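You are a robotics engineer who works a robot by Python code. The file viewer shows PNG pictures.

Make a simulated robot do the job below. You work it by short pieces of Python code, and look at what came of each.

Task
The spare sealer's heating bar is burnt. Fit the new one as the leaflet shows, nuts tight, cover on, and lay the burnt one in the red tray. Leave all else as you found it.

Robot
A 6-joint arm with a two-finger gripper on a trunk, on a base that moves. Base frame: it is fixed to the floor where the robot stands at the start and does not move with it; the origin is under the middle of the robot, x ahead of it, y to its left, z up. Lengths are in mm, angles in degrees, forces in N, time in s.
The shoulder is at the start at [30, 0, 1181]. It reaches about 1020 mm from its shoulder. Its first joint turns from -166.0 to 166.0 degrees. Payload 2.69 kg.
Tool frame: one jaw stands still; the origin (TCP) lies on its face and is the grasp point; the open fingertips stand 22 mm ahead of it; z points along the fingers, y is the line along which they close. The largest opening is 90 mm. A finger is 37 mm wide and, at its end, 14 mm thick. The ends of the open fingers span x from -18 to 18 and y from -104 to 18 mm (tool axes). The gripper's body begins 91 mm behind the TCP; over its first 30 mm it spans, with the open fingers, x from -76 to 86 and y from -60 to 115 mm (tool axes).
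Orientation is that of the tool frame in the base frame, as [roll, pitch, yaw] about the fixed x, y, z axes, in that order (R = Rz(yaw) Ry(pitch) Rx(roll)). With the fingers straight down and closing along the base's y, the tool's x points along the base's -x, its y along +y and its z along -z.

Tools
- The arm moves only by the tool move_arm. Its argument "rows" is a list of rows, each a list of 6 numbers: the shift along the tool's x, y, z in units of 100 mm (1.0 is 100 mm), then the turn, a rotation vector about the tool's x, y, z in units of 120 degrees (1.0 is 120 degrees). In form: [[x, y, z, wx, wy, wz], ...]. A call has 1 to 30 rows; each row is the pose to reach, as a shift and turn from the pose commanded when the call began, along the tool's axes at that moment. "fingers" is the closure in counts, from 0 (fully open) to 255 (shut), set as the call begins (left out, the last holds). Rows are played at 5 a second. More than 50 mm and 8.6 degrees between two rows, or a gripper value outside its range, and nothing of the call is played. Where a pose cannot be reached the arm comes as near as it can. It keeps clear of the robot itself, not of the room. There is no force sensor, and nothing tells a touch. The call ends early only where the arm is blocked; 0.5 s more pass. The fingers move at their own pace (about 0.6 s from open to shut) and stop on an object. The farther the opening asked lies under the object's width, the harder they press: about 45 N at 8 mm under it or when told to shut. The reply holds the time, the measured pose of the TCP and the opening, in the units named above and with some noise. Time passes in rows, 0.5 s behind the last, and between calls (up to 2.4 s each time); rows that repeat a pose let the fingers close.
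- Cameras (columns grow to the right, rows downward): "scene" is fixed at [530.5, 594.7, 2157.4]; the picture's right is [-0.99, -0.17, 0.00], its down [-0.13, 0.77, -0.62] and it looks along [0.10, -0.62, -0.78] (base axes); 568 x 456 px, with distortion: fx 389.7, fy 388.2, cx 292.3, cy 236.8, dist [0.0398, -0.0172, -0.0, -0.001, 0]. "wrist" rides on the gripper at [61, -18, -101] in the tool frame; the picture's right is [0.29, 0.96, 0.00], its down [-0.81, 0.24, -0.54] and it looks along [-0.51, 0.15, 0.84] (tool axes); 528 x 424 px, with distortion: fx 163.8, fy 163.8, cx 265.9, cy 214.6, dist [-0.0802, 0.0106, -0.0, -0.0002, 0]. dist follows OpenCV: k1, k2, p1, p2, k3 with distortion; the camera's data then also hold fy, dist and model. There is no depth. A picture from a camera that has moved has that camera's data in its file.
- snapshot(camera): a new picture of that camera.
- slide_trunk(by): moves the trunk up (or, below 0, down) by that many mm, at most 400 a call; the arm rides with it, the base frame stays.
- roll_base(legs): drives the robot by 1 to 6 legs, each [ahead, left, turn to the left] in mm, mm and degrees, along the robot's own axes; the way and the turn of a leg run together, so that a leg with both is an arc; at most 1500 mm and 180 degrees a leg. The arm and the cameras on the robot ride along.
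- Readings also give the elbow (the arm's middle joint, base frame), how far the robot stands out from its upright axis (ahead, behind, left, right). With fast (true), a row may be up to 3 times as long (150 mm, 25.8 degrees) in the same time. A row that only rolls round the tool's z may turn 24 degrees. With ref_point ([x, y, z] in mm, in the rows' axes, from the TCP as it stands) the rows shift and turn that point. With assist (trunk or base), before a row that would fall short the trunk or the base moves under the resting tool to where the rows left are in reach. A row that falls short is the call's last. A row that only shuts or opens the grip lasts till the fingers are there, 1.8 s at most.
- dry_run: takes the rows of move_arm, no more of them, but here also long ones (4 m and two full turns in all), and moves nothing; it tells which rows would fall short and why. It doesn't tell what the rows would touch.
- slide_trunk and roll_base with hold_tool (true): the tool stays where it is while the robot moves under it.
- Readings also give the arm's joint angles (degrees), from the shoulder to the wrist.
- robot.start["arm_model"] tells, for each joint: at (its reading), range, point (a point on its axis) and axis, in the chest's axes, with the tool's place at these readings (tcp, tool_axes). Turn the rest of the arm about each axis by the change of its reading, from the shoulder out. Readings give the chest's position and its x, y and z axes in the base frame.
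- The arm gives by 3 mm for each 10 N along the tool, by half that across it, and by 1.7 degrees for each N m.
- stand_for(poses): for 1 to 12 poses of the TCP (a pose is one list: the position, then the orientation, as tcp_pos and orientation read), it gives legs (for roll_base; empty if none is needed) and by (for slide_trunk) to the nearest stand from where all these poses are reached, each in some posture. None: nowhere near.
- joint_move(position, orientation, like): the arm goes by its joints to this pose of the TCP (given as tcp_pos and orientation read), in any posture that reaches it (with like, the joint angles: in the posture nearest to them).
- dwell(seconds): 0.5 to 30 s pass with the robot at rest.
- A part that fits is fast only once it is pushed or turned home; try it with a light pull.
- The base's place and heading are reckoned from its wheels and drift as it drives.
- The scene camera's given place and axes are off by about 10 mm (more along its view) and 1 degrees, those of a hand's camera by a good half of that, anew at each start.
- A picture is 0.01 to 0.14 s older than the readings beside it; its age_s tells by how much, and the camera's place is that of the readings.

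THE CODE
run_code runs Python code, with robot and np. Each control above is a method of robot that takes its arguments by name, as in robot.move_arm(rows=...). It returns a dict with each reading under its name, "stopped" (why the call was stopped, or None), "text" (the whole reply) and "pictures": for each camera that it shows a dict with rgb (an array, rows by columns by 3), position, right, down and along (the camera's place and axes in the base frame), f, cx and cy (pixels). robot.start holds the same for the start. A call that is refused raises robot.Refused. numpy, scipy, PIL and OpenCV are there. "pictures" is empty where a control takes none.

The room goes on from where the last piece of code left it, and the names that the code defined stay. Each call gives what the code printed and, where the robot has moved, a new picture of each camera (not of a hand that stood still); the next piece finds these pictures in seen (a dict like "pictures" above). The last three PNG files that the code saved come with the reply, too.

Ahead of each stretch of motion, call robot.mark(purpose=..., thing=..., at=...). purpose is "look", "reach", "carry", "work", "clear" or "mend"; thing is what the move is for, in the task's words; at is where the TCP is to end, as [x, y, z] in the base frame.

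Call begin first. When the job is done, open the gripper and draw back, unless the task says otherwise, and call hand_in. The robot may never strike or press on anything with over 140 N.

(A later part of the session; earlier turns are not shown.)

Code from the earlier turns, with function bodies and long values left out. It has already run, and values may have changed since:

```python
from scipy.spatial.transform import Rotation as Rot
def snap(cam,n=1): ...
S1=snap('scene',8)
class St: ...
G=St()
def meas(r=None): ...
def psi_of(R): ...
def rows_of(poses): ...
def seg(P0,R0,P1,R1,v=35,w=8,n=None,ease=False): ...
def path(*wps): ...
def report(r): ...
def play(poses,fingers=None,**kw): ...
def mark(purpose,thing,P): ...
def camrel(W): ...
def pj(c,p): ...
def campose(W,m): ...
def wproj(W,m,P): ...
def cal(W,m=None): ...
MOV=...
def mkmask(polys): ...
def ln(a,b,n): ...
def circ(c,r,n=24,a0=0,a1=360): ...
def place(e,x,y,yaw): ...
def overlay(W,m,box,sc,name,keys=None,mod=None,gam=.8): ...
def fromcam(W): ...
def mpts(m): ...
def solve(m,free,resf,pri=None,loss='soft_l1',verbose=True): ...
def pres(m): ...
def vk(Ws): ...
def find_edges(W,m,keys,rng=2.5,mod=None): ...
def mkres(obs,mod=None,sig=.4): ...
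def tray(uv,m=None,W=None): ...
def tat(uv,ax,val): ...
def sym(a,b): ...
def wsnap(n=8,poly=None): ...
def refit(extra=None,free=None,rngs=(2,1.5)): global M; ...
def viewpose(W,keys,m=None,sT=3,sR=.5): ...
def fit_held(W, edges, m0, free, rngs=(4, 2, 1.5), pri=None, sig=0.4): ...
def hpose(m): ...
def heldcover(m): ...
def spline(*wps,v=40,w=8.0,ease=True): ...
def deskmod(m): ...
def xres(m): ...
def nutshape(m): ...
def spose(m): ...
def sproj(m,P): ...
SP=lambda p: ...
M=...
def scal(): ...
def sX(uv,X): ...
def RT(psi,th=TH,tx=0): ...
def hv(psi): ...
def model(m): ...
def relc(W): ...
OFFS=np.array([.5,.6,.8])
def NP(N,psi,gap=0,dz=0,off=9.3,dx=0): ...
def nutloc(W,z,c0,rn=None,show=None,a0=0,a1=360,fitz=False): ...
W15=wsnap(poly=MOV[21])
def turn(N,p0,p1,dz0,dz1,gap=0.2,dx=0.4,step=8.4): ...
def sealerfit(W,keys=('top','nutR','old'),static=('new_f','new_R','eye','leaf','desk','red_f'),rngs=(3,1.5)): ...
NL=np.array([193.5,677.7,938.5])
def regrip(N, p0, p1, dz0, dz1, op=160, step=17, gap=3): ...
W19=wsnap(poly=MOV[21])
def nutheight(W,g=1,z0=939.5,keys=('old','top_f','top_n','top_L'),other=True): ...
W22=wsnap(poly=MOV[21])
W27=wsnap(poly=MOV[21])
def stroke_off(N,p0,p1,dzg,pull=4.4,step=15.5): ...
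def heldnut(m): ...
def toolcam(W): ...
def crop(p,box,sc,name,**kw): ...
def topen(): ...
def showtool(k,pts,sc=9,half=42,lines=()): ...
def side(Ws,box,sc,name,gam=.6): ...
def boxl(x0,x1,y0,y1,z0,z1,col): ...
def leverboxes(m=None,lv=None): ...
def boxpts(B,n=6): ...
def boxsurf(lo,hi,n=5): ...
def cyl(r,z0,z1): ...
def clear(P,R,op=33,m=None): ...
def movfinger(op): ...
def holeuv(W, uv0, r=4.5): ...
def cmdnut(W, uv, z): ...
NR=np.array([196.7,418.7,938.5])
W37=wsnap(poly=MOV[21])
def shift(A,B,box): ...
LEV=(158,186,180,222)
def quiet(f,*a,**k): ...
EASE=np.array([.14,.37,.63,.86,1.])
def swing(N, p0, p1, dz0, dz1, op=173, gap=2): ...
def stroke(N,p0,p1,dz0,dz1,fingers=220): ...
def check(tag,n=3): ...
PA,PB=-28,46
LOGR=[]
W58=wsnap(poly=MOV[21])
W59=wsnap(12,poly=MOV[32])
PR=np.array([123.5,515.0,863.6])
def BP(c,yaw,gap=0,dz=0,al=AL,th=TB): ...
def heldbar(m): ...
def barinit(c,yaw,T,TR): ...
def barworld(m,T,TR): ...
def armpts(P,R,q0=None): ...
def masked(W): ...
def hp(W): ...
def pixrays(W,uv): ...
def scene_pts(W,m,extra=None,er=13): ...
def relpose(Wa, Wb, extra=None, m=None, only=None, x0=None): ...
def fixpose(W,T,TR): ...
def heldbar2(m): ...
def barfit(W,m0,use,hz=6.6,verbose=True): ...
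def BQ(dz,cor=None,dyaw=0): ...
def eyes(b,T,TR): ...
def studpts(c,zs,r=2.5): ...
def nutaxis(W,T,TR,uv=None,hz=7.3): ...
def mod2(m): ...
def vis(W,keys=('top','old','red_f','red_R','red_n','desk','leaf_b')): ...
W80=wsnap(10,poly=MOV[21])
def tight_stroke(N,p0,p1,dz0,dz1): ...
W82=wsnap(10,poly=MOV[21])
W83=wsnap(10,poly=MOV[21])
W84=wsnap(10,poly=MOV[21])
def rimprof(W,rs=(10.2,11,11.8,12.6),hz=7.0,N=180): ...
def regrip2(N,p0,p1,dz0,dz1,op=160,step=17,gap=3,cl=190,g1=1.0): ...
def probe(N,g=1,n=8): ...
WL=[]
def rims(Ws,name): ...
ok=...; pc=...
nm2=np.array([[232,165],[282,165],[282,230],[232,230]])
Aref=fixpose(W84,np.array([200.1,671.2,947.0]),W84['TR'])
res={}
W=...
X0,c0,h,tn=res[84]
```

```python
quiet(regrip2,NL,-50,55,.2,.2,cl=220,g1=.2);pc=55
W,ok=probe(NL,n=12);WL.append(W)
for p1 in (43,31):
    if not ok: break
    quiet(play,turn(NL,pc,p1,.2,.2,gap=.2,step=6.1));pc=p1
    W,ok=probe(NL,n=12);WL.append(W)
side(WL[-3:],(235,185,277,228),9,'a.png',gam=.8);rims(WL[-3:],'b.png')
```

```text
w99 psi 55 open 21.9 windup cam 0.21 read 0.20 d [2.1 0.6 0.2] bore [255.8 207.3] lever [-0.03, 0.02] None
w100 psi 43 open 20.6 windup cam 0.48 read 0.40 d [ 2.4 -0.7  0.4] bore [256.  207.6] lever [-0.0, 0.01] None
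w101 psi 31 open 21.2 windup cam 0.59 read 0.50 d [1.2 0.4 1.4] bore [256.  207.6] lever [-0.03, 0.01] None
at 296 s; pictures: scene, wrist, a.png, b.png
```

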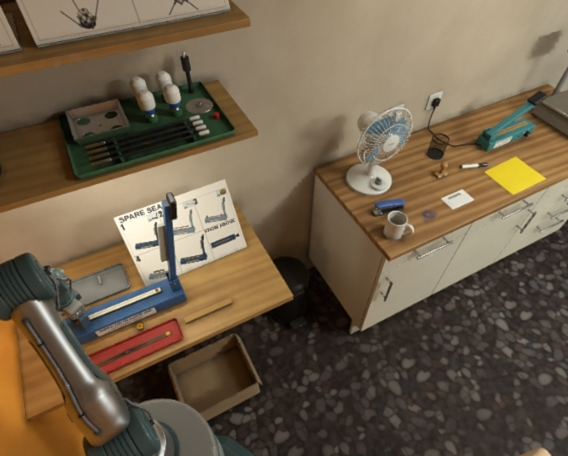

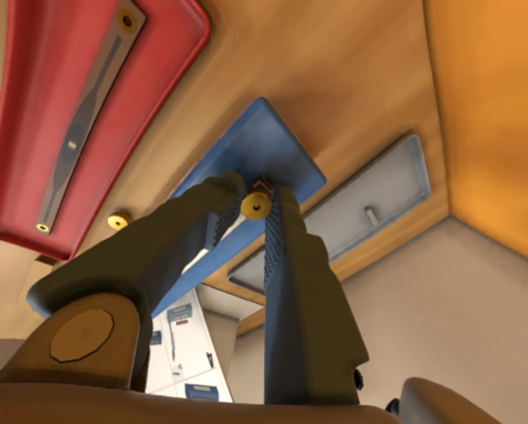

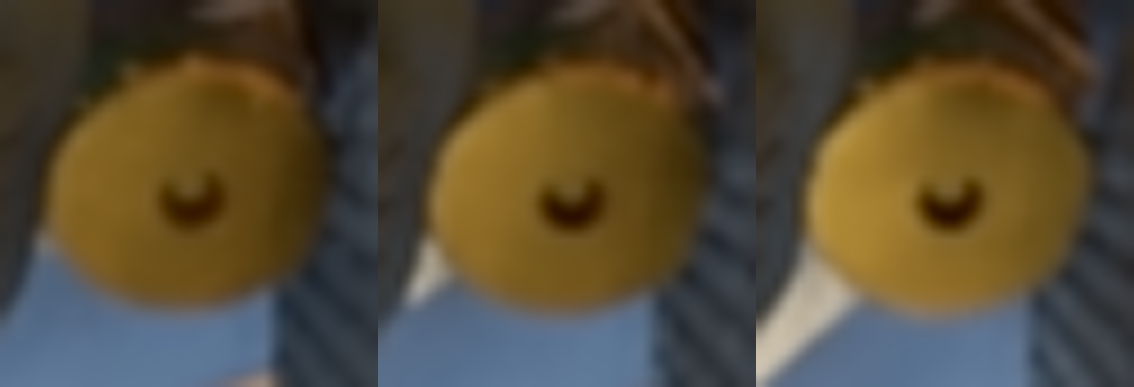

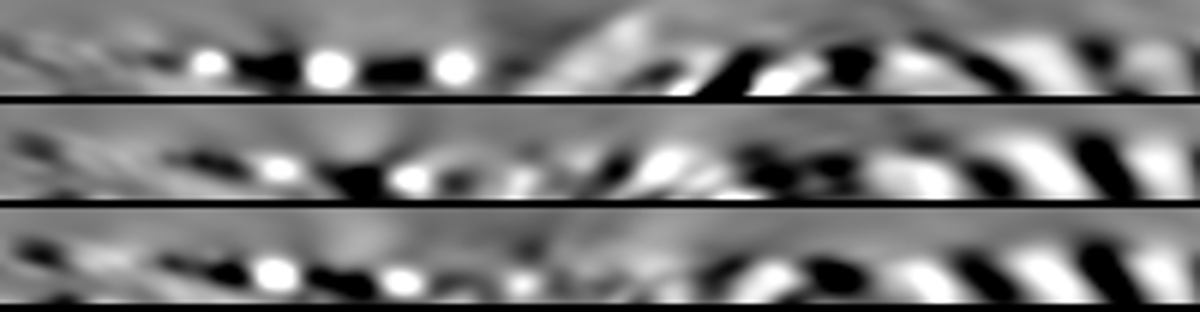

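```python
for p1 in (23,15):
    if not ok: break
    quiet(play,turn(NL,pc,p1,.2,.2,gap=.2,step=4.1));pc=p1
    W,ok=probe(NL,n=12);WL.append(W)
side(WL[-3:],(235,185,277,228),9,'a.png',gam=.8);rims(WL[-4:],'b.png')
```

```text
w102 psi 23 open 21.2 windup cam 0.59 read 0.50 d [-0.1  0.3  0.2] bore [256.1 207.3] lever [-0.03, 0.01] None
w103 psi 15 open 21.2 windup cam 0.61 read 0.50 d [ 0.2 -0.7  1.2] bore [256.  207.5] lever [-0.01, 0.0] None
at 297 s; pictures: scene, wrist, a.png, b.png
```

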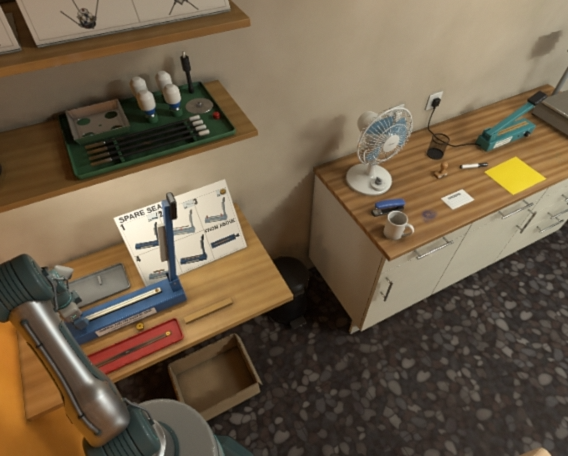

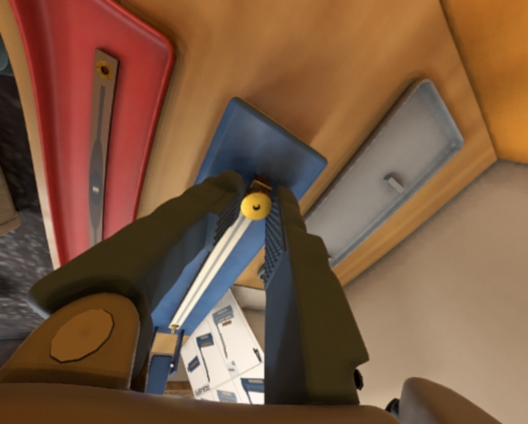

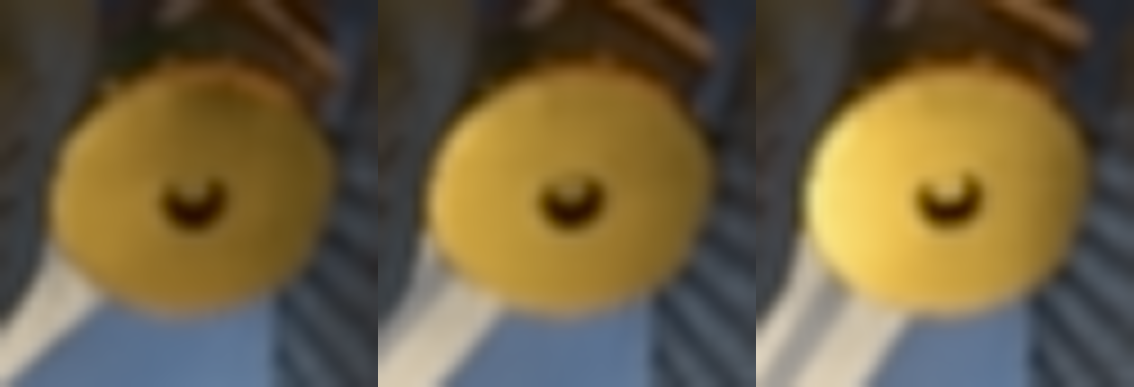

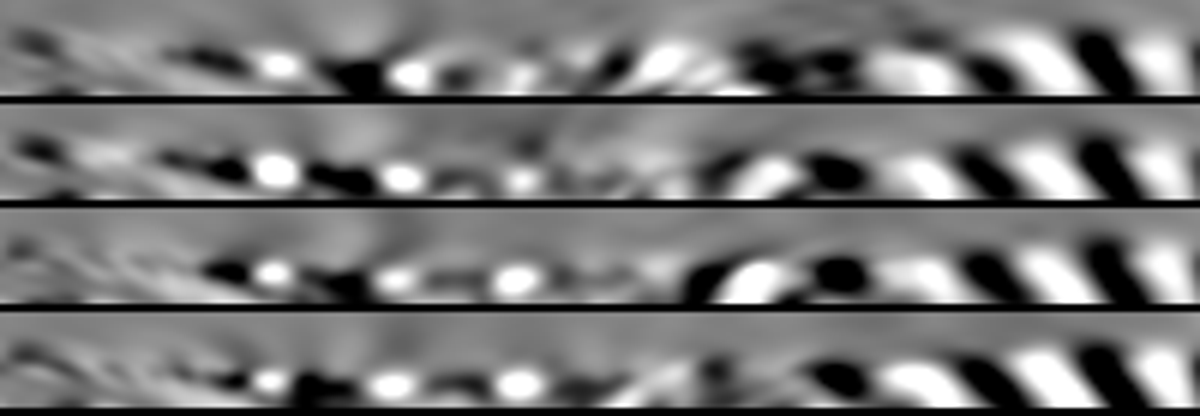

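```python
for p1 in (3,-10,-23,-36,-50):
    if not ok: break
    quiet(play,turn(NL,pc,p1,.2,.2,gap=.2,step=7.1));pc=p1
    W,ok=probe(NL,n=12);WL.append(W)
    if abs(W['open']-21.2)>.45: break
side(WL[-3:],(235,185,277,228),9,'a.png',gam=.8);rims(WL[-6:],'b.png')
```

```text
w104 psi 3 open 21.2 windup cam 0.45 read 0.40 d [1.7 0.8 1.1] bore [256.1 207.3] lever [-0.02, 0.01] None
w105 psi -10 open 21.2 windup cam 1.03 read 0.90 d [ 0.1 -0.2  0.7] bore [256.2 207.1] lever [-0.02, 0.01] None
w106 psi -23 open 21.2 windup cam 0.90 read 1.00 d [ 0.1 -0.7  2.2] bore [256.1 206.1] lever [-0.02, 0.01] None
w107 psi -36 open 22.0 windup cam 0.74 read 0.70 d [0.9 0.6 1.3] bore [255.3 207. ] lever [-0.02, 0.01] None
at 300 s; pictures: scene, wrist, a.png, b.png
```

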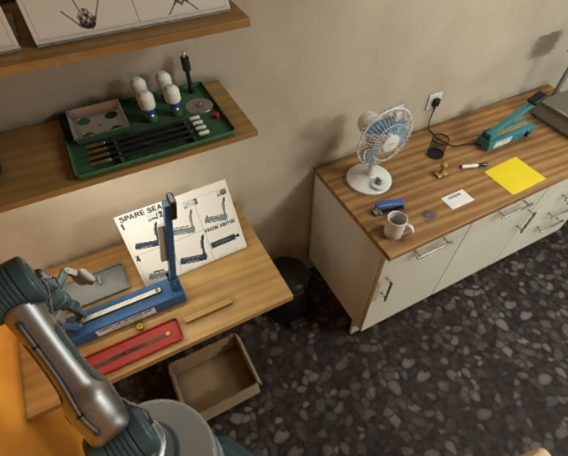

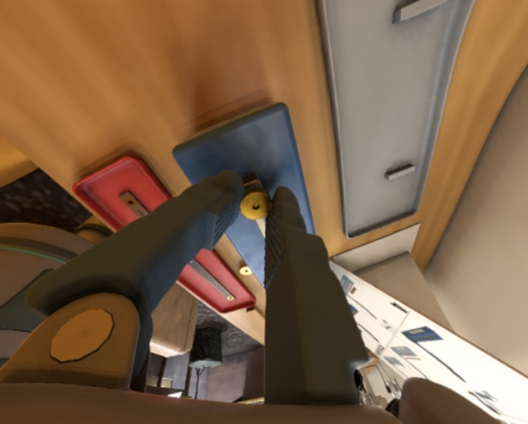

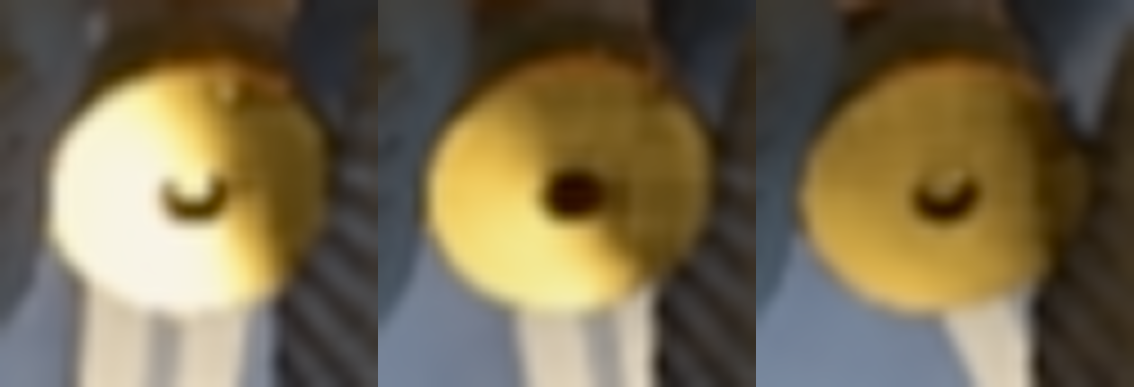

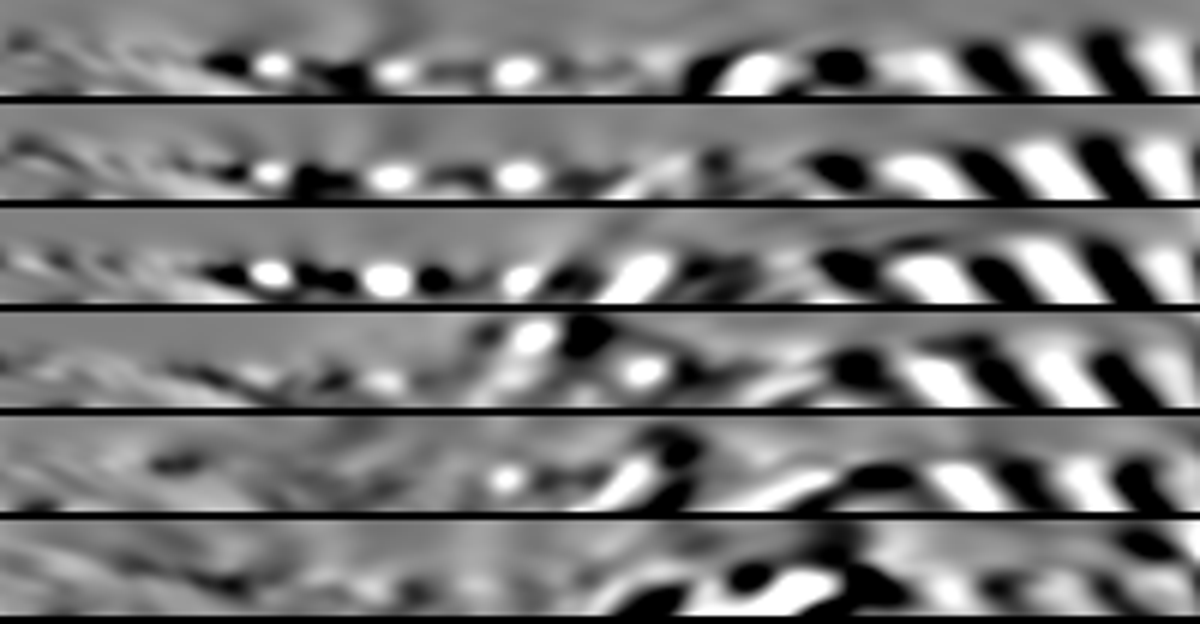

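```python
mark('clear','left nut, tight',NP(NL,-34,3,30,dx=.4)[0])
quiet(play,[(G.P,G.R),NP(NL,-35,1.5,1,dx=.4),NP(NL,-35,3,6,dx=.4),NP(NL,-32,3,20,dx=.4),NP(NL,-25,3,32,dx=.4)],fingers=160)
W108=wsnap(6,poly=MOV[32]);crop(W108,(170,110,350,290),4,'w0.png',gam=.7)
Ph,Rh=NP(PR,90,4,26,dx=.4)
mark('reach','right nut',NP(PR,90,.2,.6,dx=.4)[0])
ps=spline(((172,615,988),RT(25),40),((134,545,975),RT(75),40),(Ph+[0,0,46],RT(89.5),32),(Ph,Rh,22),w=12)
print(len(ps),[(np.round(p[0],0).tolist(),round(psi_of(p[1]))) for p in ps])
print([min(clear(*p).values()) for p in ps])
r=play(ps,fast=True)
W109=wsnap(8,poly=MOV[32]);S=snap('scene',3)
crop(W109,(130,60,400,330),3,'w.png');crop(S,(20,200,280,400),4,'s.png')
```

```text
w108 camT [205.66, 672.34, 978.48] d [1.35, 0.07, -0.22] dR [-0.06, -0.07, -0.0]
12 [([197.0, 660.0, 983.0], -13), ([190.0, 647.0, 986.0], -2), ([182.0, 634.0, 987.0], 10), ([174.0, 619.0, 988.0], 22), ([166.0, 604.0, 988.0], 33), ([157.0, 588.0, 986.0], 45), ([148.0, 571.0, 983.0], 56), ([139.0, 554.0, 978.0], 68), ([130.0, 538.0, 968.0], 80), ([123.0, 528.0, 940.0], 90), ([123.0, 528.0, 918.0], 90), ([123.0, 528.0, 898.0], 90)]
[209.2, 209.2, 210.9, 199.3, 182.3, 166.0, 144.3, 123.0, 104.4, 92.8, 90.9, 88.6]
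t 306.0 P [125.4 526.7 897.2] psi 89.9 dP [ 2.8 -1.  -0.6] dR [0.1, 0.1, -0.1] open 34.0 q [10.4, 39.9, 0.0, 118.3, 21.9, 24.8, -29.6] stop None
w109 camT [124.79, 528.64, 897.36] d [2.19, 0.94, -0.44] dR [0.12, 0.01, -0.09]
at 306 s; pictures: scene, wrist, w0.png, w.png, s.png
```

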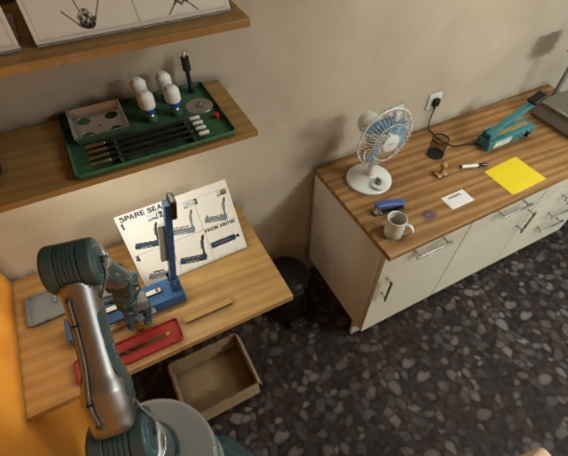

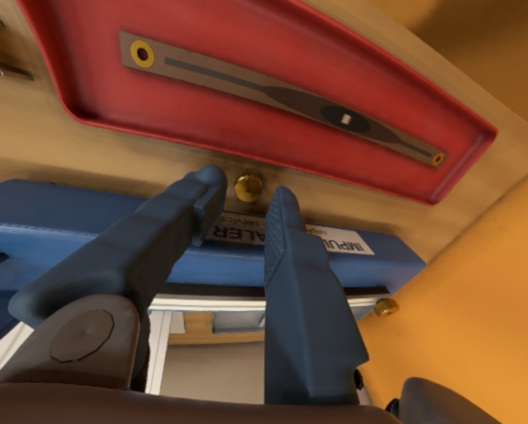

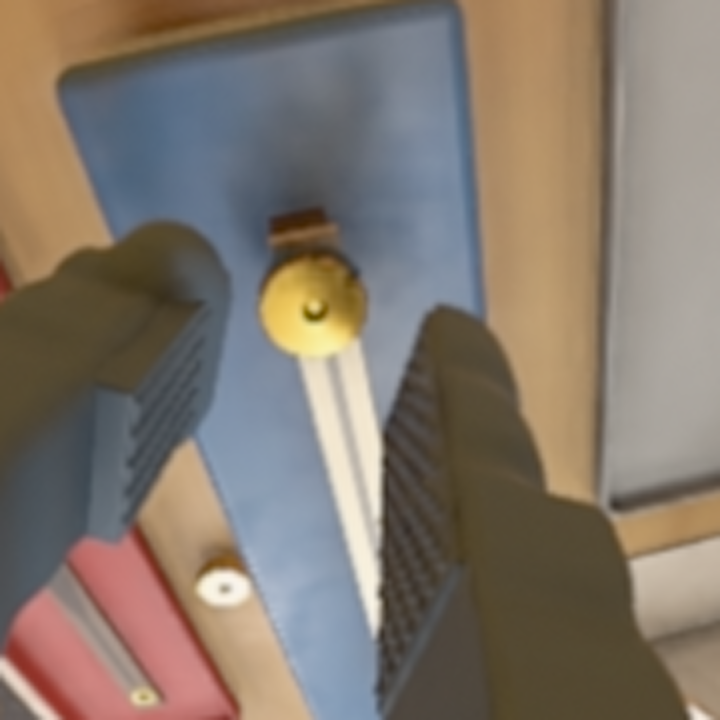

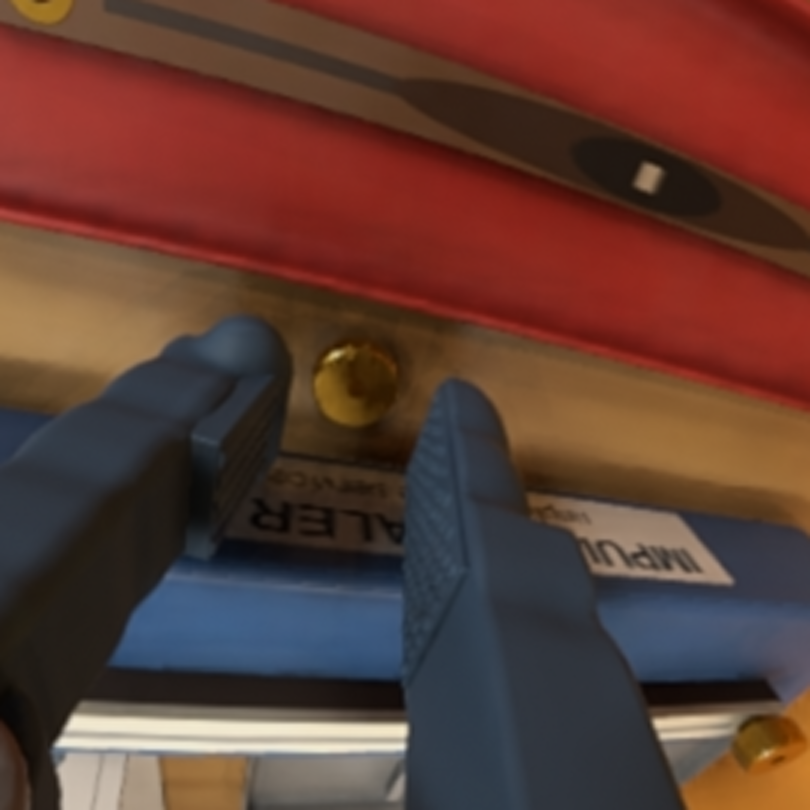

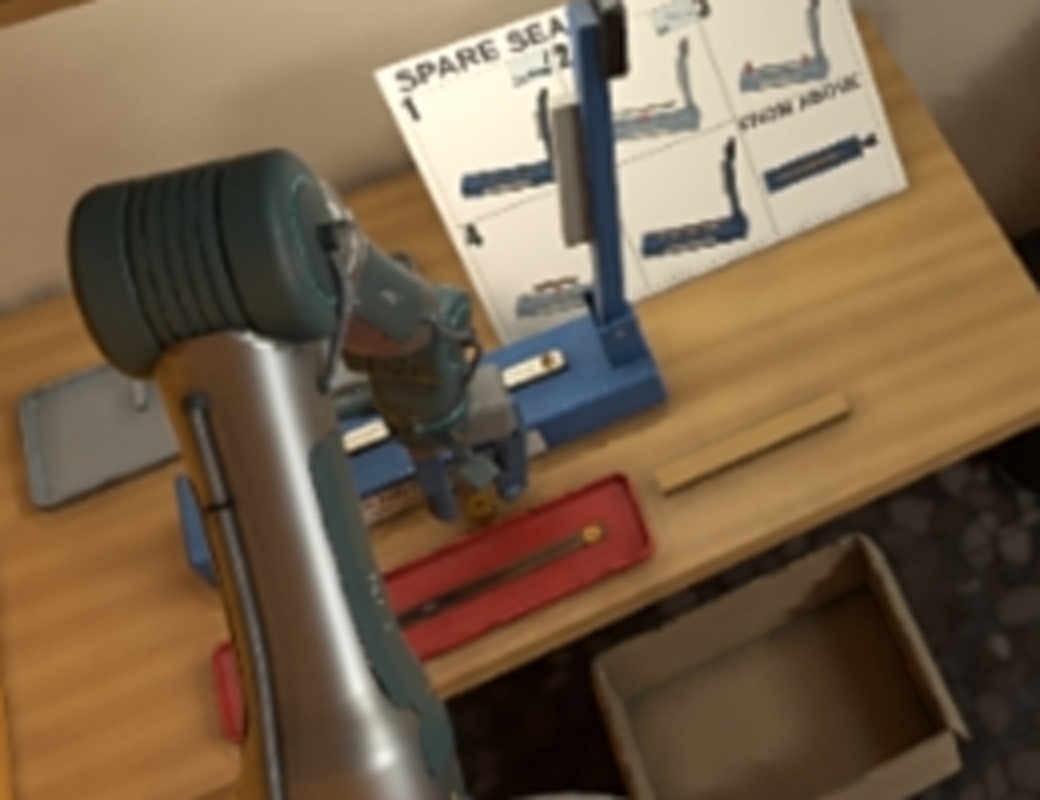

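```python
Wf=fixpose(W109,G.P+OFFS,G.R)
c=nutloc(Wf,863.6,(119.5,515));c2=nutloc(W109,863.6,(121,515))
print(cmdnut(W109,(248.9,189.0),863.6))
print(W58['T'],W59['T'],psi_of(W59['TR']),W58['open'],W59['open'])
crop(Wf,(228,168,270,210),16,'a.png',gam=.6,pts=wproj(Wf,M,circ(c,M['rn'],24)[0]))
side([W58,W59],(225,165,290,235),7,'b.png',gam=.6)
```

```text
nut [121.77, 514.94, 863.6] in tool [1.33, -18.67, 32.48] 37 1.52
nut [123.01, 515.13, 863.6] in tool [1.75, -18.7, 31.19] 38 1.38
[122.1 515.4 863.6]
[123.1 525.7 873.7] [122.9 525.4 873.7] 90.07582958782953 21.4 33.2
at 306 s; pictures: a.png, b.png
```

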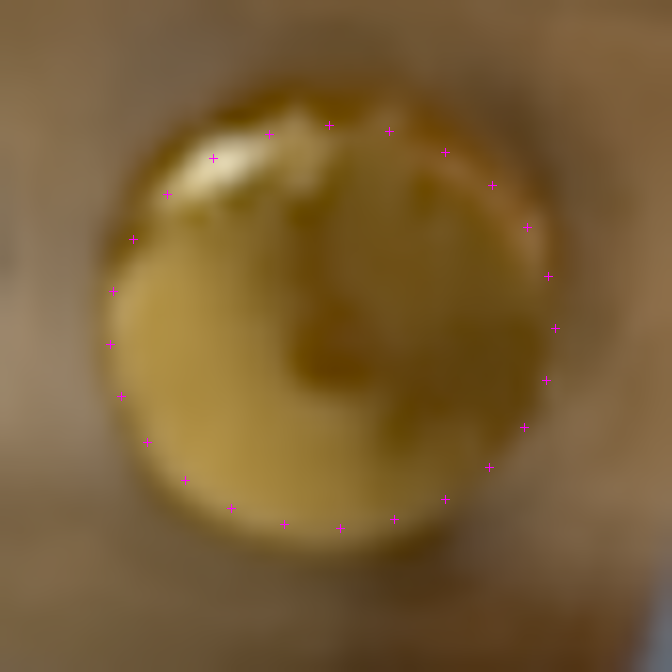

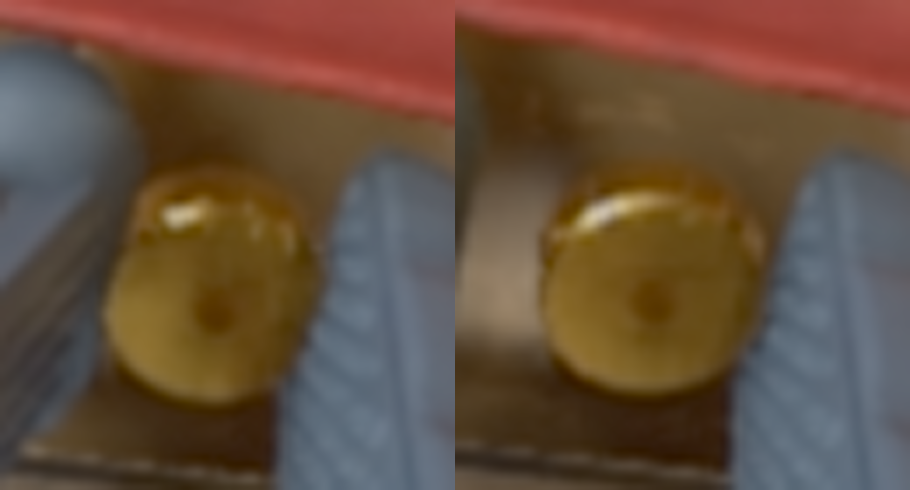

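```python
PR2=np.array([122.5,514.7,863.6])
r=play([NP(PR2,90,4,14,dx=.4),NP(PR2,90,3.2,4,dx=.4),NP(PR2,90,1.6,1.0,dx=.4),NP(PR2,90,.3,.6,dx=.4)])
W110=wsnap(8,poly=MOV[32]);uv=holeuv(W110,(254,208));print(uv,cmdnut(W110,uv,863.6))
side([W110,W59,W58],(230,180,285,232),7,'a.png',gam=.7)
```

```text
t 307.0 P [122.5 523.5 873.8] psi 89.9 dP [ 0.9 -0.2  1.4] dR [0.0, 0.1, -0.1] open 32.9 q [10.8, 43.0, 0.0, 117.8, 24.0, 22.4, -32.3] stop None
w110 camT [124.32, 525.81, 873.99] d [2.72, 2.11, 1.59] dR [0.05, 0.04, -0.16]
[252.7 207.1] [122.8 513.1 863.6]
at 307 s; pictures: scene, wrist, a.png
```

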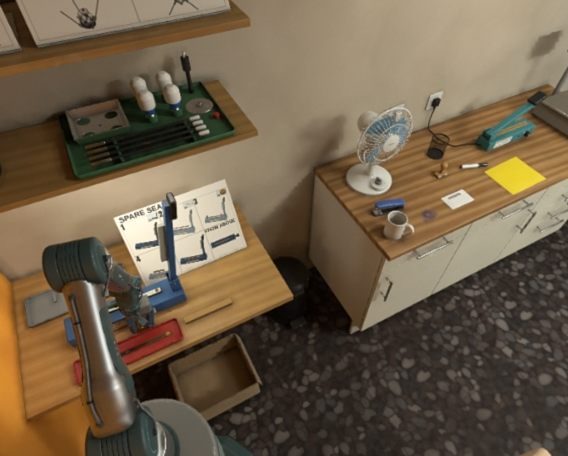

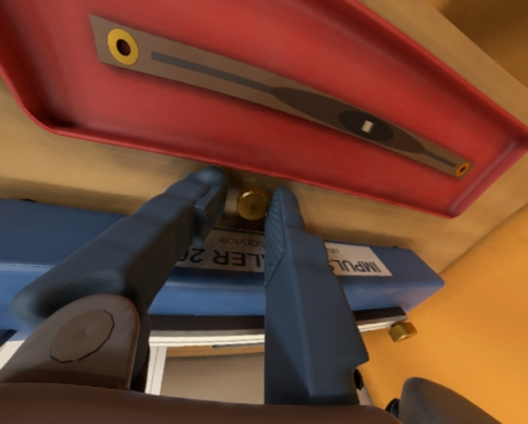

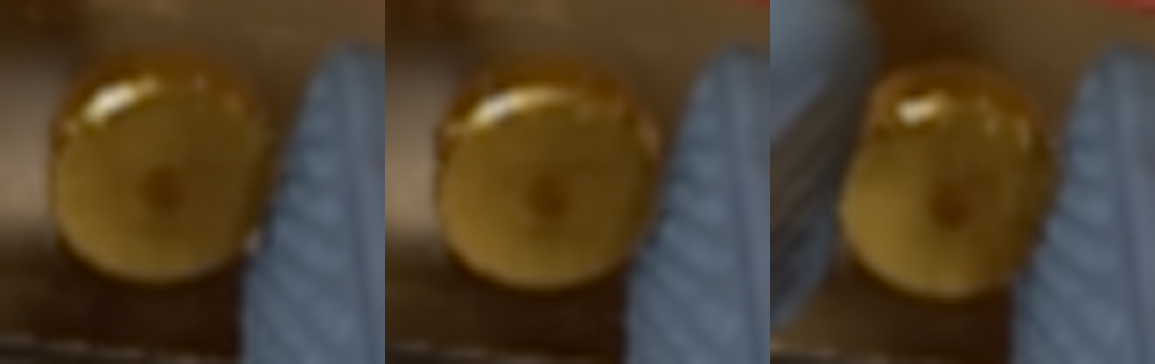

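```python
PR2=np.array([122.6,513.3,863.6])
Pg,Rg=NP(PR2,90,.1,.4,dx=.4)
r=play([(Pg,Rg),(Pg,Rg)],fingers=220)
W111=wsnap(6,poly=MOV[21]);uv=holeuv(W111,(255.5,208));print(uv,cmdnut(W111,uv,863.6))
print(PA,PB,EASE)
for ps_ in (46,40,30,0,-28):
    print(ps_,[ (dz,min(clear(*NP(NR,ps_,.2,dz,dx=.4),op=22).values())) for dz in (0,3,10,19,26)], clear(*NP(NR,ps_,.2,19,dx=.4),op=22))
Ph,Rh=NP(NR,46,.2,19,dx=.4)
ps=spline((Pg+[0,0,14],Rg,14),(Pg+[0,-2,62],Rg,36),((150,495,968),RT(68),38),(Ph+[-8,14,6],RT(47),32),(Ph,Rh,8))
print(len(ps),[(np.round(p[0],0).tolist(),round(psi_of(p[1])),min(clear(*p,op=22).values())) for p in ps])
for n in list(range(34,58)):
    W=globals().get('W%d'%n)
    if W is not None: print(n,np.round(W['T'],1),round(psi_of(W['TR'])),W['open'])
print(len(LOGR),type(LOGR[0]),LOGR[0] if not isinstance(LOGR[0],(dict,tuple,list)) else [type(x) for x in LOGR[0]][:5])
side([W111,W58],(230,180,285,232),7,'a.png',gam=.7)
```

```text
t 307.7 P [123.5 521.9 872.6] psi 89.7 dP [ 1.8 -0.2  0.4] dR [0.1, -0.0, -0.3] open 21.1 q [11.1, 43.1, 0.0, 117.7, 23.9, 22.5, -32.4] stop None
w111 camT [122.58, 522.57, 873.92] d [0.88, 0.47, 1.72] dR [-0.04, 0.24, -0.18]
[255.4 209.8] [124.7 514.1 863.6]
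-28 46 [0.1 0.4 0.6 0.9 1. ]
46 [(0, 0.5), (3, 1.0), (10, 2.2), (19, 3.0), (26, 4.0)] {'body': 10.2, 'block': 5.4, 'flange': 14.1, 'wrist': 3.0, 'fixed': 42.9, 'handle': 47.7, 'cam': 57.5, 'mov': 8.6}
40 [(0, 0.9), (3, 1.5), (10, 2.7), (19, 1.0), (26, 1.3)] {'body': 14.5, 'block': 1.0, 'flange': 14.9, 'wrist': 4.3, 'fixed': 41.4, 'handle': 45.1, 'cam': 61.5, 'mov': 10.4}
30 [(0, 4.4), (3, 4.9), (10, 5.0), (19, -1.3), (26, -0.6)] {'body': 20.9, 'block': -1.3, 'flange': 16.7, 'wrist': 7.6, 'fixed': 38.6, 'handle': 41.1, 'cam': 67.7, 'mov': 15.4}
0 [(0, 12.1), (3, 9.5), (10, 5.2), (19, 5.3), (26, 5.1)] {'body': 31.1, 'block': 5.3, 'flange': 22.7, 'wrist': 18.6, 'fixed': 31.7, 'handle': 33.1, 'cam': 78.5, 'mov': 32.2}
-28 [(0, 3.5), (3, 3.5), (10, 3.5), (19, 3.5), (26, 3.5)] {'body': 25.5, 'block': 14.6, 'flange': 28.0, 'wrist': 28.4, 'fixed': 15.1, 'handle': 3.5, 'cam': 81.5, 'mov': 38.1}
10 [([122.0, 522.0, 886.0], 90, 84.1), ([122.0, 521.0, 923.0], 90, 86.6), ([124.0, 517.0, 946.0], 85, 85.3), ([134.0, 509.0, 960.0], 77, 78.9), ([148.0, 497.0, 968.0], 69, 69.7), ([164.0, 479.0, 970.0], 61, 54.8), ([184.0, 453.0, 971.0], 53, 31.1), ([196.0, 437.0, 972.0], 47, 13.9), ([200.0, 429.0, 970.0], 46, 7.3), ([203.0, 425.0, 966.0], 46, 3.0)]
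34 [ 181.3  546.  1000.2] 55 32.2
35 [210.1 416.7 964.3] -22 32.2
36 [205.3 414.4 946.6] -27 21.2
37 [202.7 424.6 947.3] 47 21.2
20 <class 'tuple'> [<class 'int'>, <class 'dict'>]
at 308 s; pictures: scene, wrist, a.png
```

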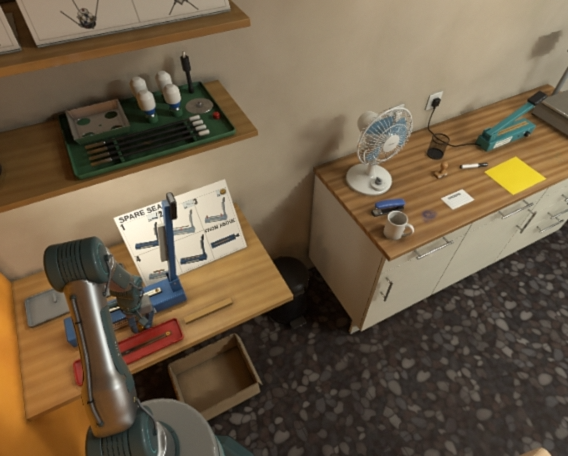

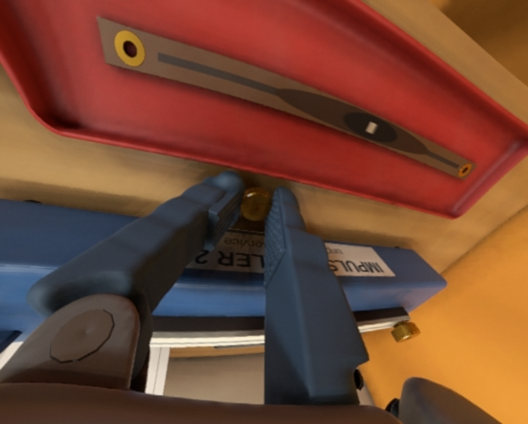

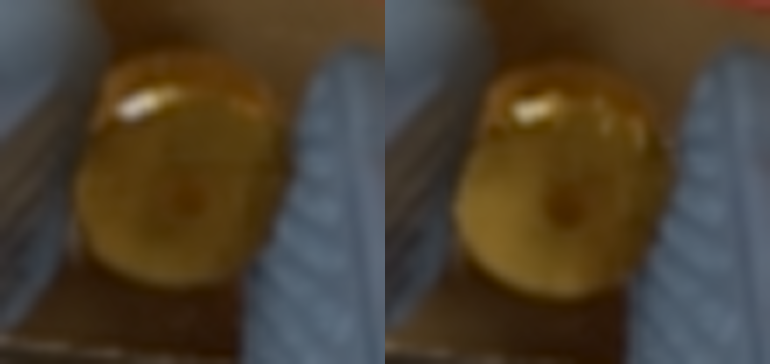

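```python
mark('carry','right nut onto its stud',NP(NR,46,.2,3.4,dx=.4)[0])
Ph,Rh=NP(NR,46,.2,18,dx=.4)
ps=spline((Pg+[0,0,14],Rg,14),(Pg+[0,-2,62],Rg,36),((150,495,968),RT(68),38),(Ph+[-8,14,6],RT(47),32),(Ph,Rh,8))
r=play(ps)
W112=wsnap(12,poly=MOV[21]);uv=holeuv(W112,(255.5,208));print(uv)
S=snap('scene',2);print(shift(S1,S,LEV))
KR=('top','old','red_f','red_R','red_n','desk','leaf_b','nutL')
vis(W112,KR)
for i_,W in LOGR[::3]+LOGR[-2:]: print(i_,round(psi_of(W['TR'])),end=' ');vis(W,KR)
vis(W37,KR)
A=fixpose(W112,G.P+OFFS,G.R)
crop(A,(232,165,282,228),14,'a.png',gam=.7,pts=wproj(A,M,np.vstack([circ([NR[0],NR[1],925.5],6.4,24)[0],circ([NR[0],NR[1],925.5],3,12)[0]])))
```

```text
t 310.0 P [202.3 424.  964. ] psi 46.1 dP [-0.2 -1.2 -0.7] dR [0.15, -0.28, 0.1] open 21.1 q [19.2, 38.0, 0.0, 104.8, 15.1, 33.7, 13.3] stop None
w112 camT [204.57, 425.13, 964.4] d [2.06, -0.09, -0.3] dR [0.15, -0.37, 0.0]
[256.  207.4]
([-0.02, 0.01], 1.0)
w112 vis [203.3 425.4 963.8] cmd [202.5 425.2 964.7] nut [197.1 418.9 955. ] bore [256.  207.4]
148 46 w38 vis [202.7 426.3 949. ] cmd [202.5 425.2 964.7] nut [197.  418.7 940.1] bore [254.8 208.6]
370 46 w41 vis [203.4 424.8 946.7] cmd [202.5 425.2 964.7] nut [198.  416.8 937.8] bore [254.7 209. ]
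592 46 w44 vis [203.7 424.5 947.8] cmd [202.5 425.2 964.7] nut [197.9 417.5 939.1] bore [255.8 208.2]
814 46 w47 vis [203.1 426.1 949.3] cmd [202.5 425.2 964.7] nut [197.4 418.4 940.5] bore [254.8 208.7]
1036 46 w50 vis [202.8 426.5 949.8] cmd [202.5 425.2 964.7] nut [197.4 418.6 941. ] bore [254.7 209.2]
1258 46 w53 vis [202.8 425.9 949.5] cmd [202.5 425.2 964.7] nut [197.7 418.4 940.8] bore [255.5 209.2]
1480 46 w56 vis [203.5 425.4 948.7] cmd [202.5 425.2 964.7] nut [198.2 417.4 939.8] bore [254.8 209.2]
1480 46 w56 vis [203.5 425.4 948.7] cmd [202.5 425.2 964.7] nut [198.2 417.4 939.8] bore [254.8 209.2]
1554 46 w57 vis [203.  424.7 952. ] cmd [202.5 425.2 964.7] nut [197.6 417.3 943.2] bore [255.4 208.8]
w37 vis [202.8 425.4 948.3] cmd [202.5 425.2 964.7] nut [197.2 418.5 939.5] bore [255.8 208.2]
at 310 s; pictures: scene, wrist, a.png
```

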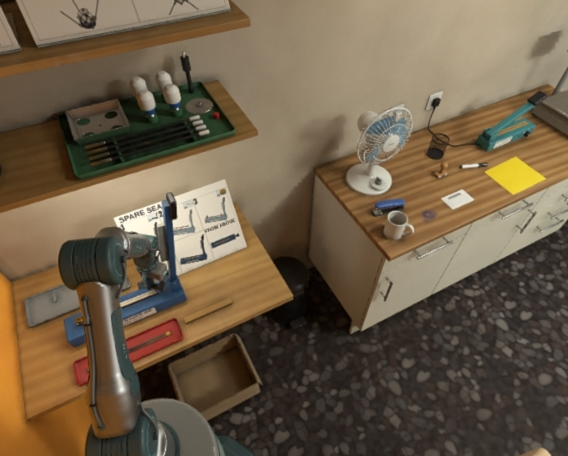

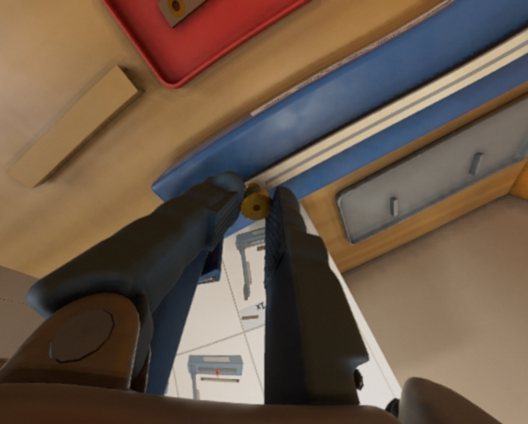

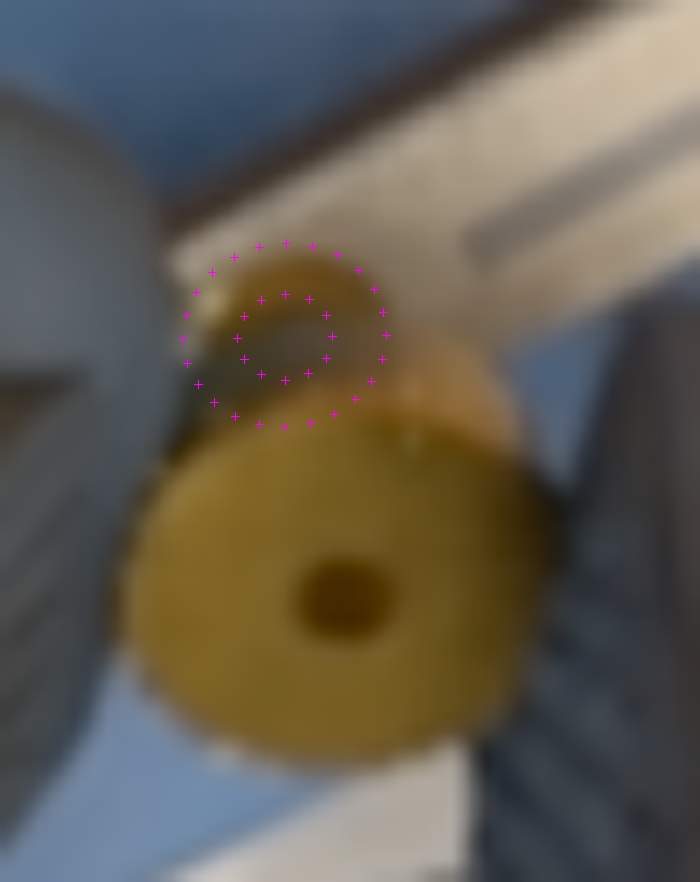

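```python
NR2=NR+[.7,-.6,0]
r=play([NP(NR2,46,.2,dz,dx=.4) for dz in(13.5,11,8.5,6,4,2.6)])
W113=wsnap(12,poly=MOV[21]);vis(W113,KR)
S=snap('scene',2);print(shift(S1,S,LEV))
side([LOGR[-1][1],W113,LOGR[-2][1]],(225,165,290,235),6,'a.png',gam=.6)
```

```text
t 311.4 P [203.4 422.3 949.7] psi 46.1 dP [ 0.2 -2.3  0.4] dR [0.15, -0.28, 0.1] open 21.1 q [19.2, 39.7, 0.0, 104.6, 15.6, 32.4, 12.6] stop None
w113 camT [204.53, 423.95, 950.42] d [1.32, -0.66, 1.12] dR [0.18, -0.15, 0.18]
w113 vis [203.8 423.7 949. ] cmd [203.2 424.6 949.3] nut [197.6 417.4 940.1] bore [256.  207.2]
([-0.05, 0.02], 0.999)
at 311 s; pictures: scene, wrist, a.png
```

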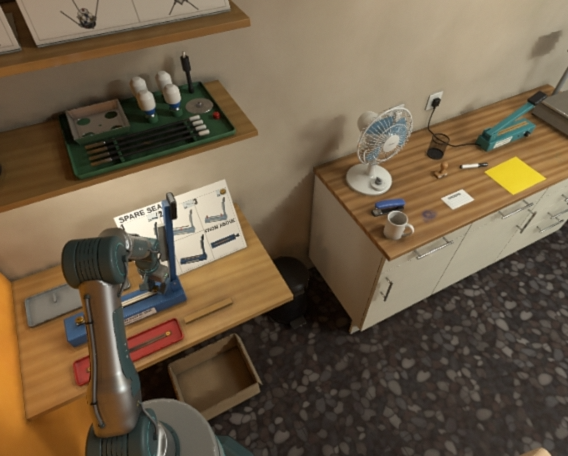

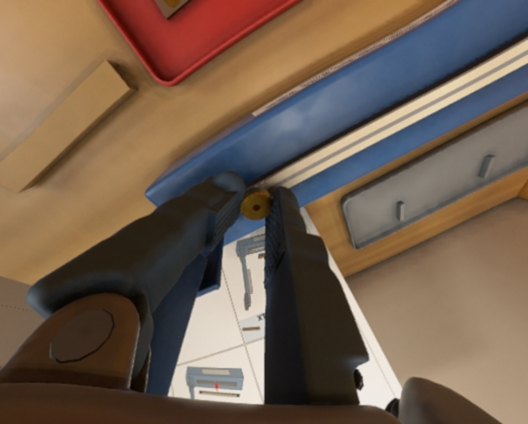

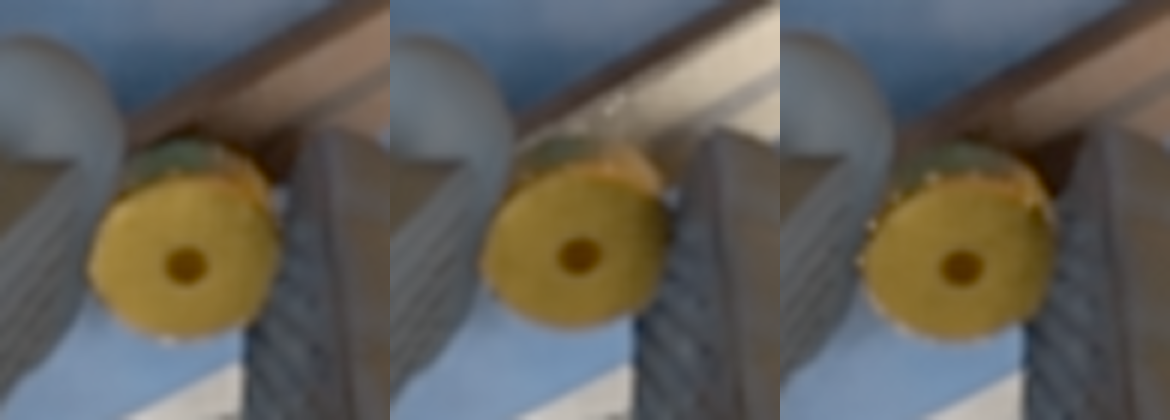

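```python
mark('work','right nut, screw down clockwise',NP(NR,-28,.2,.3,dx=.4)[0])
nm2=np.array([[232,165],[282,165],[282,230],[232,230]])
SEAL=(58,300,100,352)
def relheight(W,Wref,z=939.5):
    A=fixpose(Wref,Wref['Tc'],Wref['Rc']);T,TR=quiet(relpose,A,W,nm2)
    out=[]
    for Wf in (A,fixpose(W,T,TR)):
        uv=holeuv(Wf,(255.5,208));o,d=tray(uv);o=Wf['T']+Wf['TR']@o;d=Wf['TR']@d;out.append(o+d*(z-o[2])/d[2])
    h=d[:2]/np.linalg.norm(d[:2]);tn=np.linalg.norm(d[:2])/-d[2];e=(out[1]-out[0])[:2]
    return round(float(e@h/tn),2),round(float(h[0]*e[1]-h[1]*e[0]),2)
def probeR(n=5):
    W=quiet(wsnap,n,poly=MOV[21]);W['Tc'],W['Rc']=G.P+OFFS,G.R;S=snap('scene',2);sh_=shift(S1,S,LEV)[0];uv=holeuv(W,(255.5,208))
    dR=np.degrees(Rot.from_matrix(W['TR']@G.R.T).as_rotvec());dRr=np.degrees(Rot.from_matrix(W['TRr']@G.R.T).as_rotvec());W['wind']=(dR[2]+dRr[2])/2
    print(W['key'],'turn',TR_[0],'t',G.last['time_s'],'psi %.0f'%psi_of(G.R),'open',G.last['opening'],'wind %.2f'%W['wind'],'d',np.round(W['T']-G.P,1),'bore',np.round(uv,1),'lever',sh_,G.last['stopped'])
    ok=19.5<G.last['opening']<23.5 and np.hypot(*(uv-(255.6,208)))<2.6 and np.hypot(*sh_)<.4 and not G.last['stopped']
    return W,ok
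TR_=[0];WR=[]
hgt=lambda T:max(3.3*(1-T/1500),0)
quiet(play,[NP(NR,46+(-74)*t,.2,2.2-.2*t,dx=.4) for t in EASE],fast=True);TR_[0]+=74
W,ok=probeR();WR.append(W);dzc=2.0
def cycle():
    global dzc
    dz0=max(hgt(TR_[0])-.4,.25);dz1=max(hgt(TR_[0]+74)-.9,.25)
    swing(NR,-28,46,dzc,dz0);stroke(NR,46,-28,dz0,dz1);dzc=dz1;TR_[0]+=74
    W,ok=probeR();WR.append(W);return ok
for i in range(4):
    if not ok: break
    ok=cycle()
print([relheight(W,WR[0]) for W in WR[1:]])
side(WR[-4:],(232,175,280,232),6,'a.png',gam=.7)
```

```text
w114 turn 74 t 312.9 psi -28 open 21.1 wind -0.02 d [ 0.3 -2.   2. ] bore [256.1 207.2] lever [-0.04, 0.03] None
w115 turn 148 t 316.8 psi -28 open 22.4 wind -0.04 d [ 1.1 -2.2 -0.4] bore [254.9 208.9] lever [-0.04, 0.03] None
w116 turn 222 t 320.9 psi -28 open 21.3 wind -0.01 d [ 0.7 -0.8  0.8] bore [255.5 209.2] lever [-0.03, 0.02] None
w117 turn 296 t 324.7 psi -28 open 22.6 wind 0.22 d [ 0.4 -1.2  0.9] bore [255.  208.9] lever [-0.04, 0.02] None
w118 turn 370 t 329.3 psi -28 open 22.6 wind -0.11 d [1.4 0.4 0.4] bore [254.7 209.7] lever [-0.04, 0.02] None
[(-0.14, 0.12), (-0.29, 0.08), (-0.51, 0.02), (-0.59, 0.09)]
at 329 s; pictures: scene, wrist, a.png
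```

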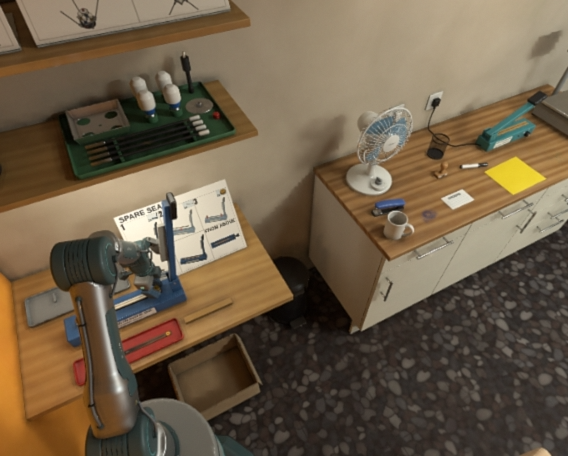

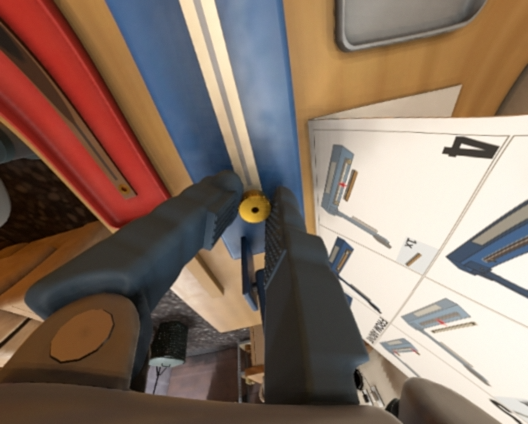

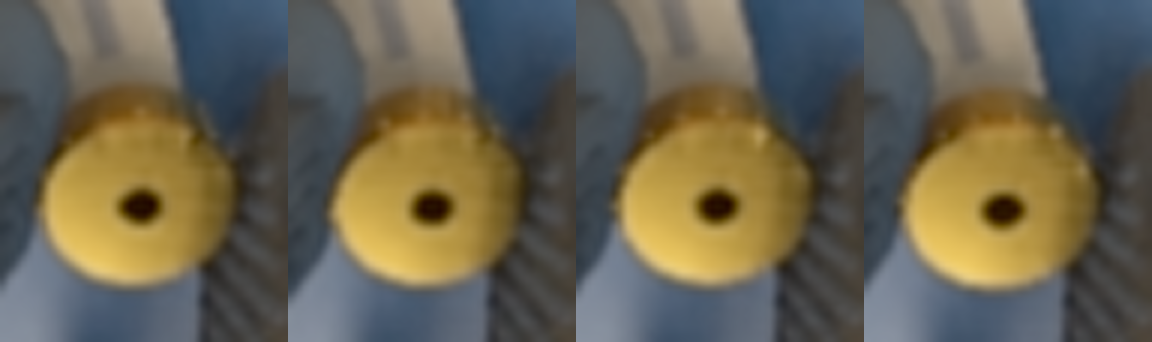

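```python
for i in range(7):
    ok=cycle()
    if not ok: break
print([relheight(W,WR[0]) for W in WR[-7::2]])
side(WR[-4:],(232,175,280,232),6,'a.png',gam=.7)
```

```text
w119 turn 444 t 333.3 psi -28 open 21.2 wind 0.02 d [1.2 1.7 0.7] bore [255.5 209.4] lever [-0.04, 0.03] None
w120 turn 518 t 337.4 psi -28 open 22.5 wind -0.12 d [2.5 0.4 0.5] bore [254.7 209.4] lever [-0.05, 0.03] None
w121 turn 592 t 341.6 psi -28 open 21.3 wind -0.14 d [1.9 1.  1.5] bore [255.3 210.1] lever [-0.03, 0.02] None
w122 turn 666 t 345.7 psi -28 open 23.2 wind -0.36 d [ 1.6 -0.3  0.1] bore [254.7 209.2] lever [-0.05, 0.03] None
w123 turn 740 t 350.1 psi -28 open 21.1 wind 0.06 d [1.7 1.  0.2] bore [255.5 210.3] lever [-0.02, 0.02] None
w124 turn 814 t 354.1 psi -28 open 22.3 wind 0.06 d [0.8 0.3 1.4] bore [254.8 208.8] lever [-0.04, 0.03] None
w125 turn 888 t 358.2 psi -28 open 20.9 wind 0.12 d [0.5 0.6 1.2] bore [255.5 209.8] lever [-0.04, 0.01] None
[(-0.83, 0.05), (-1.07, 0.08), (-1.45, 0.1), (-1.74, 0.11)]
at 358 s; pictures: scene, wrist, a.png
```

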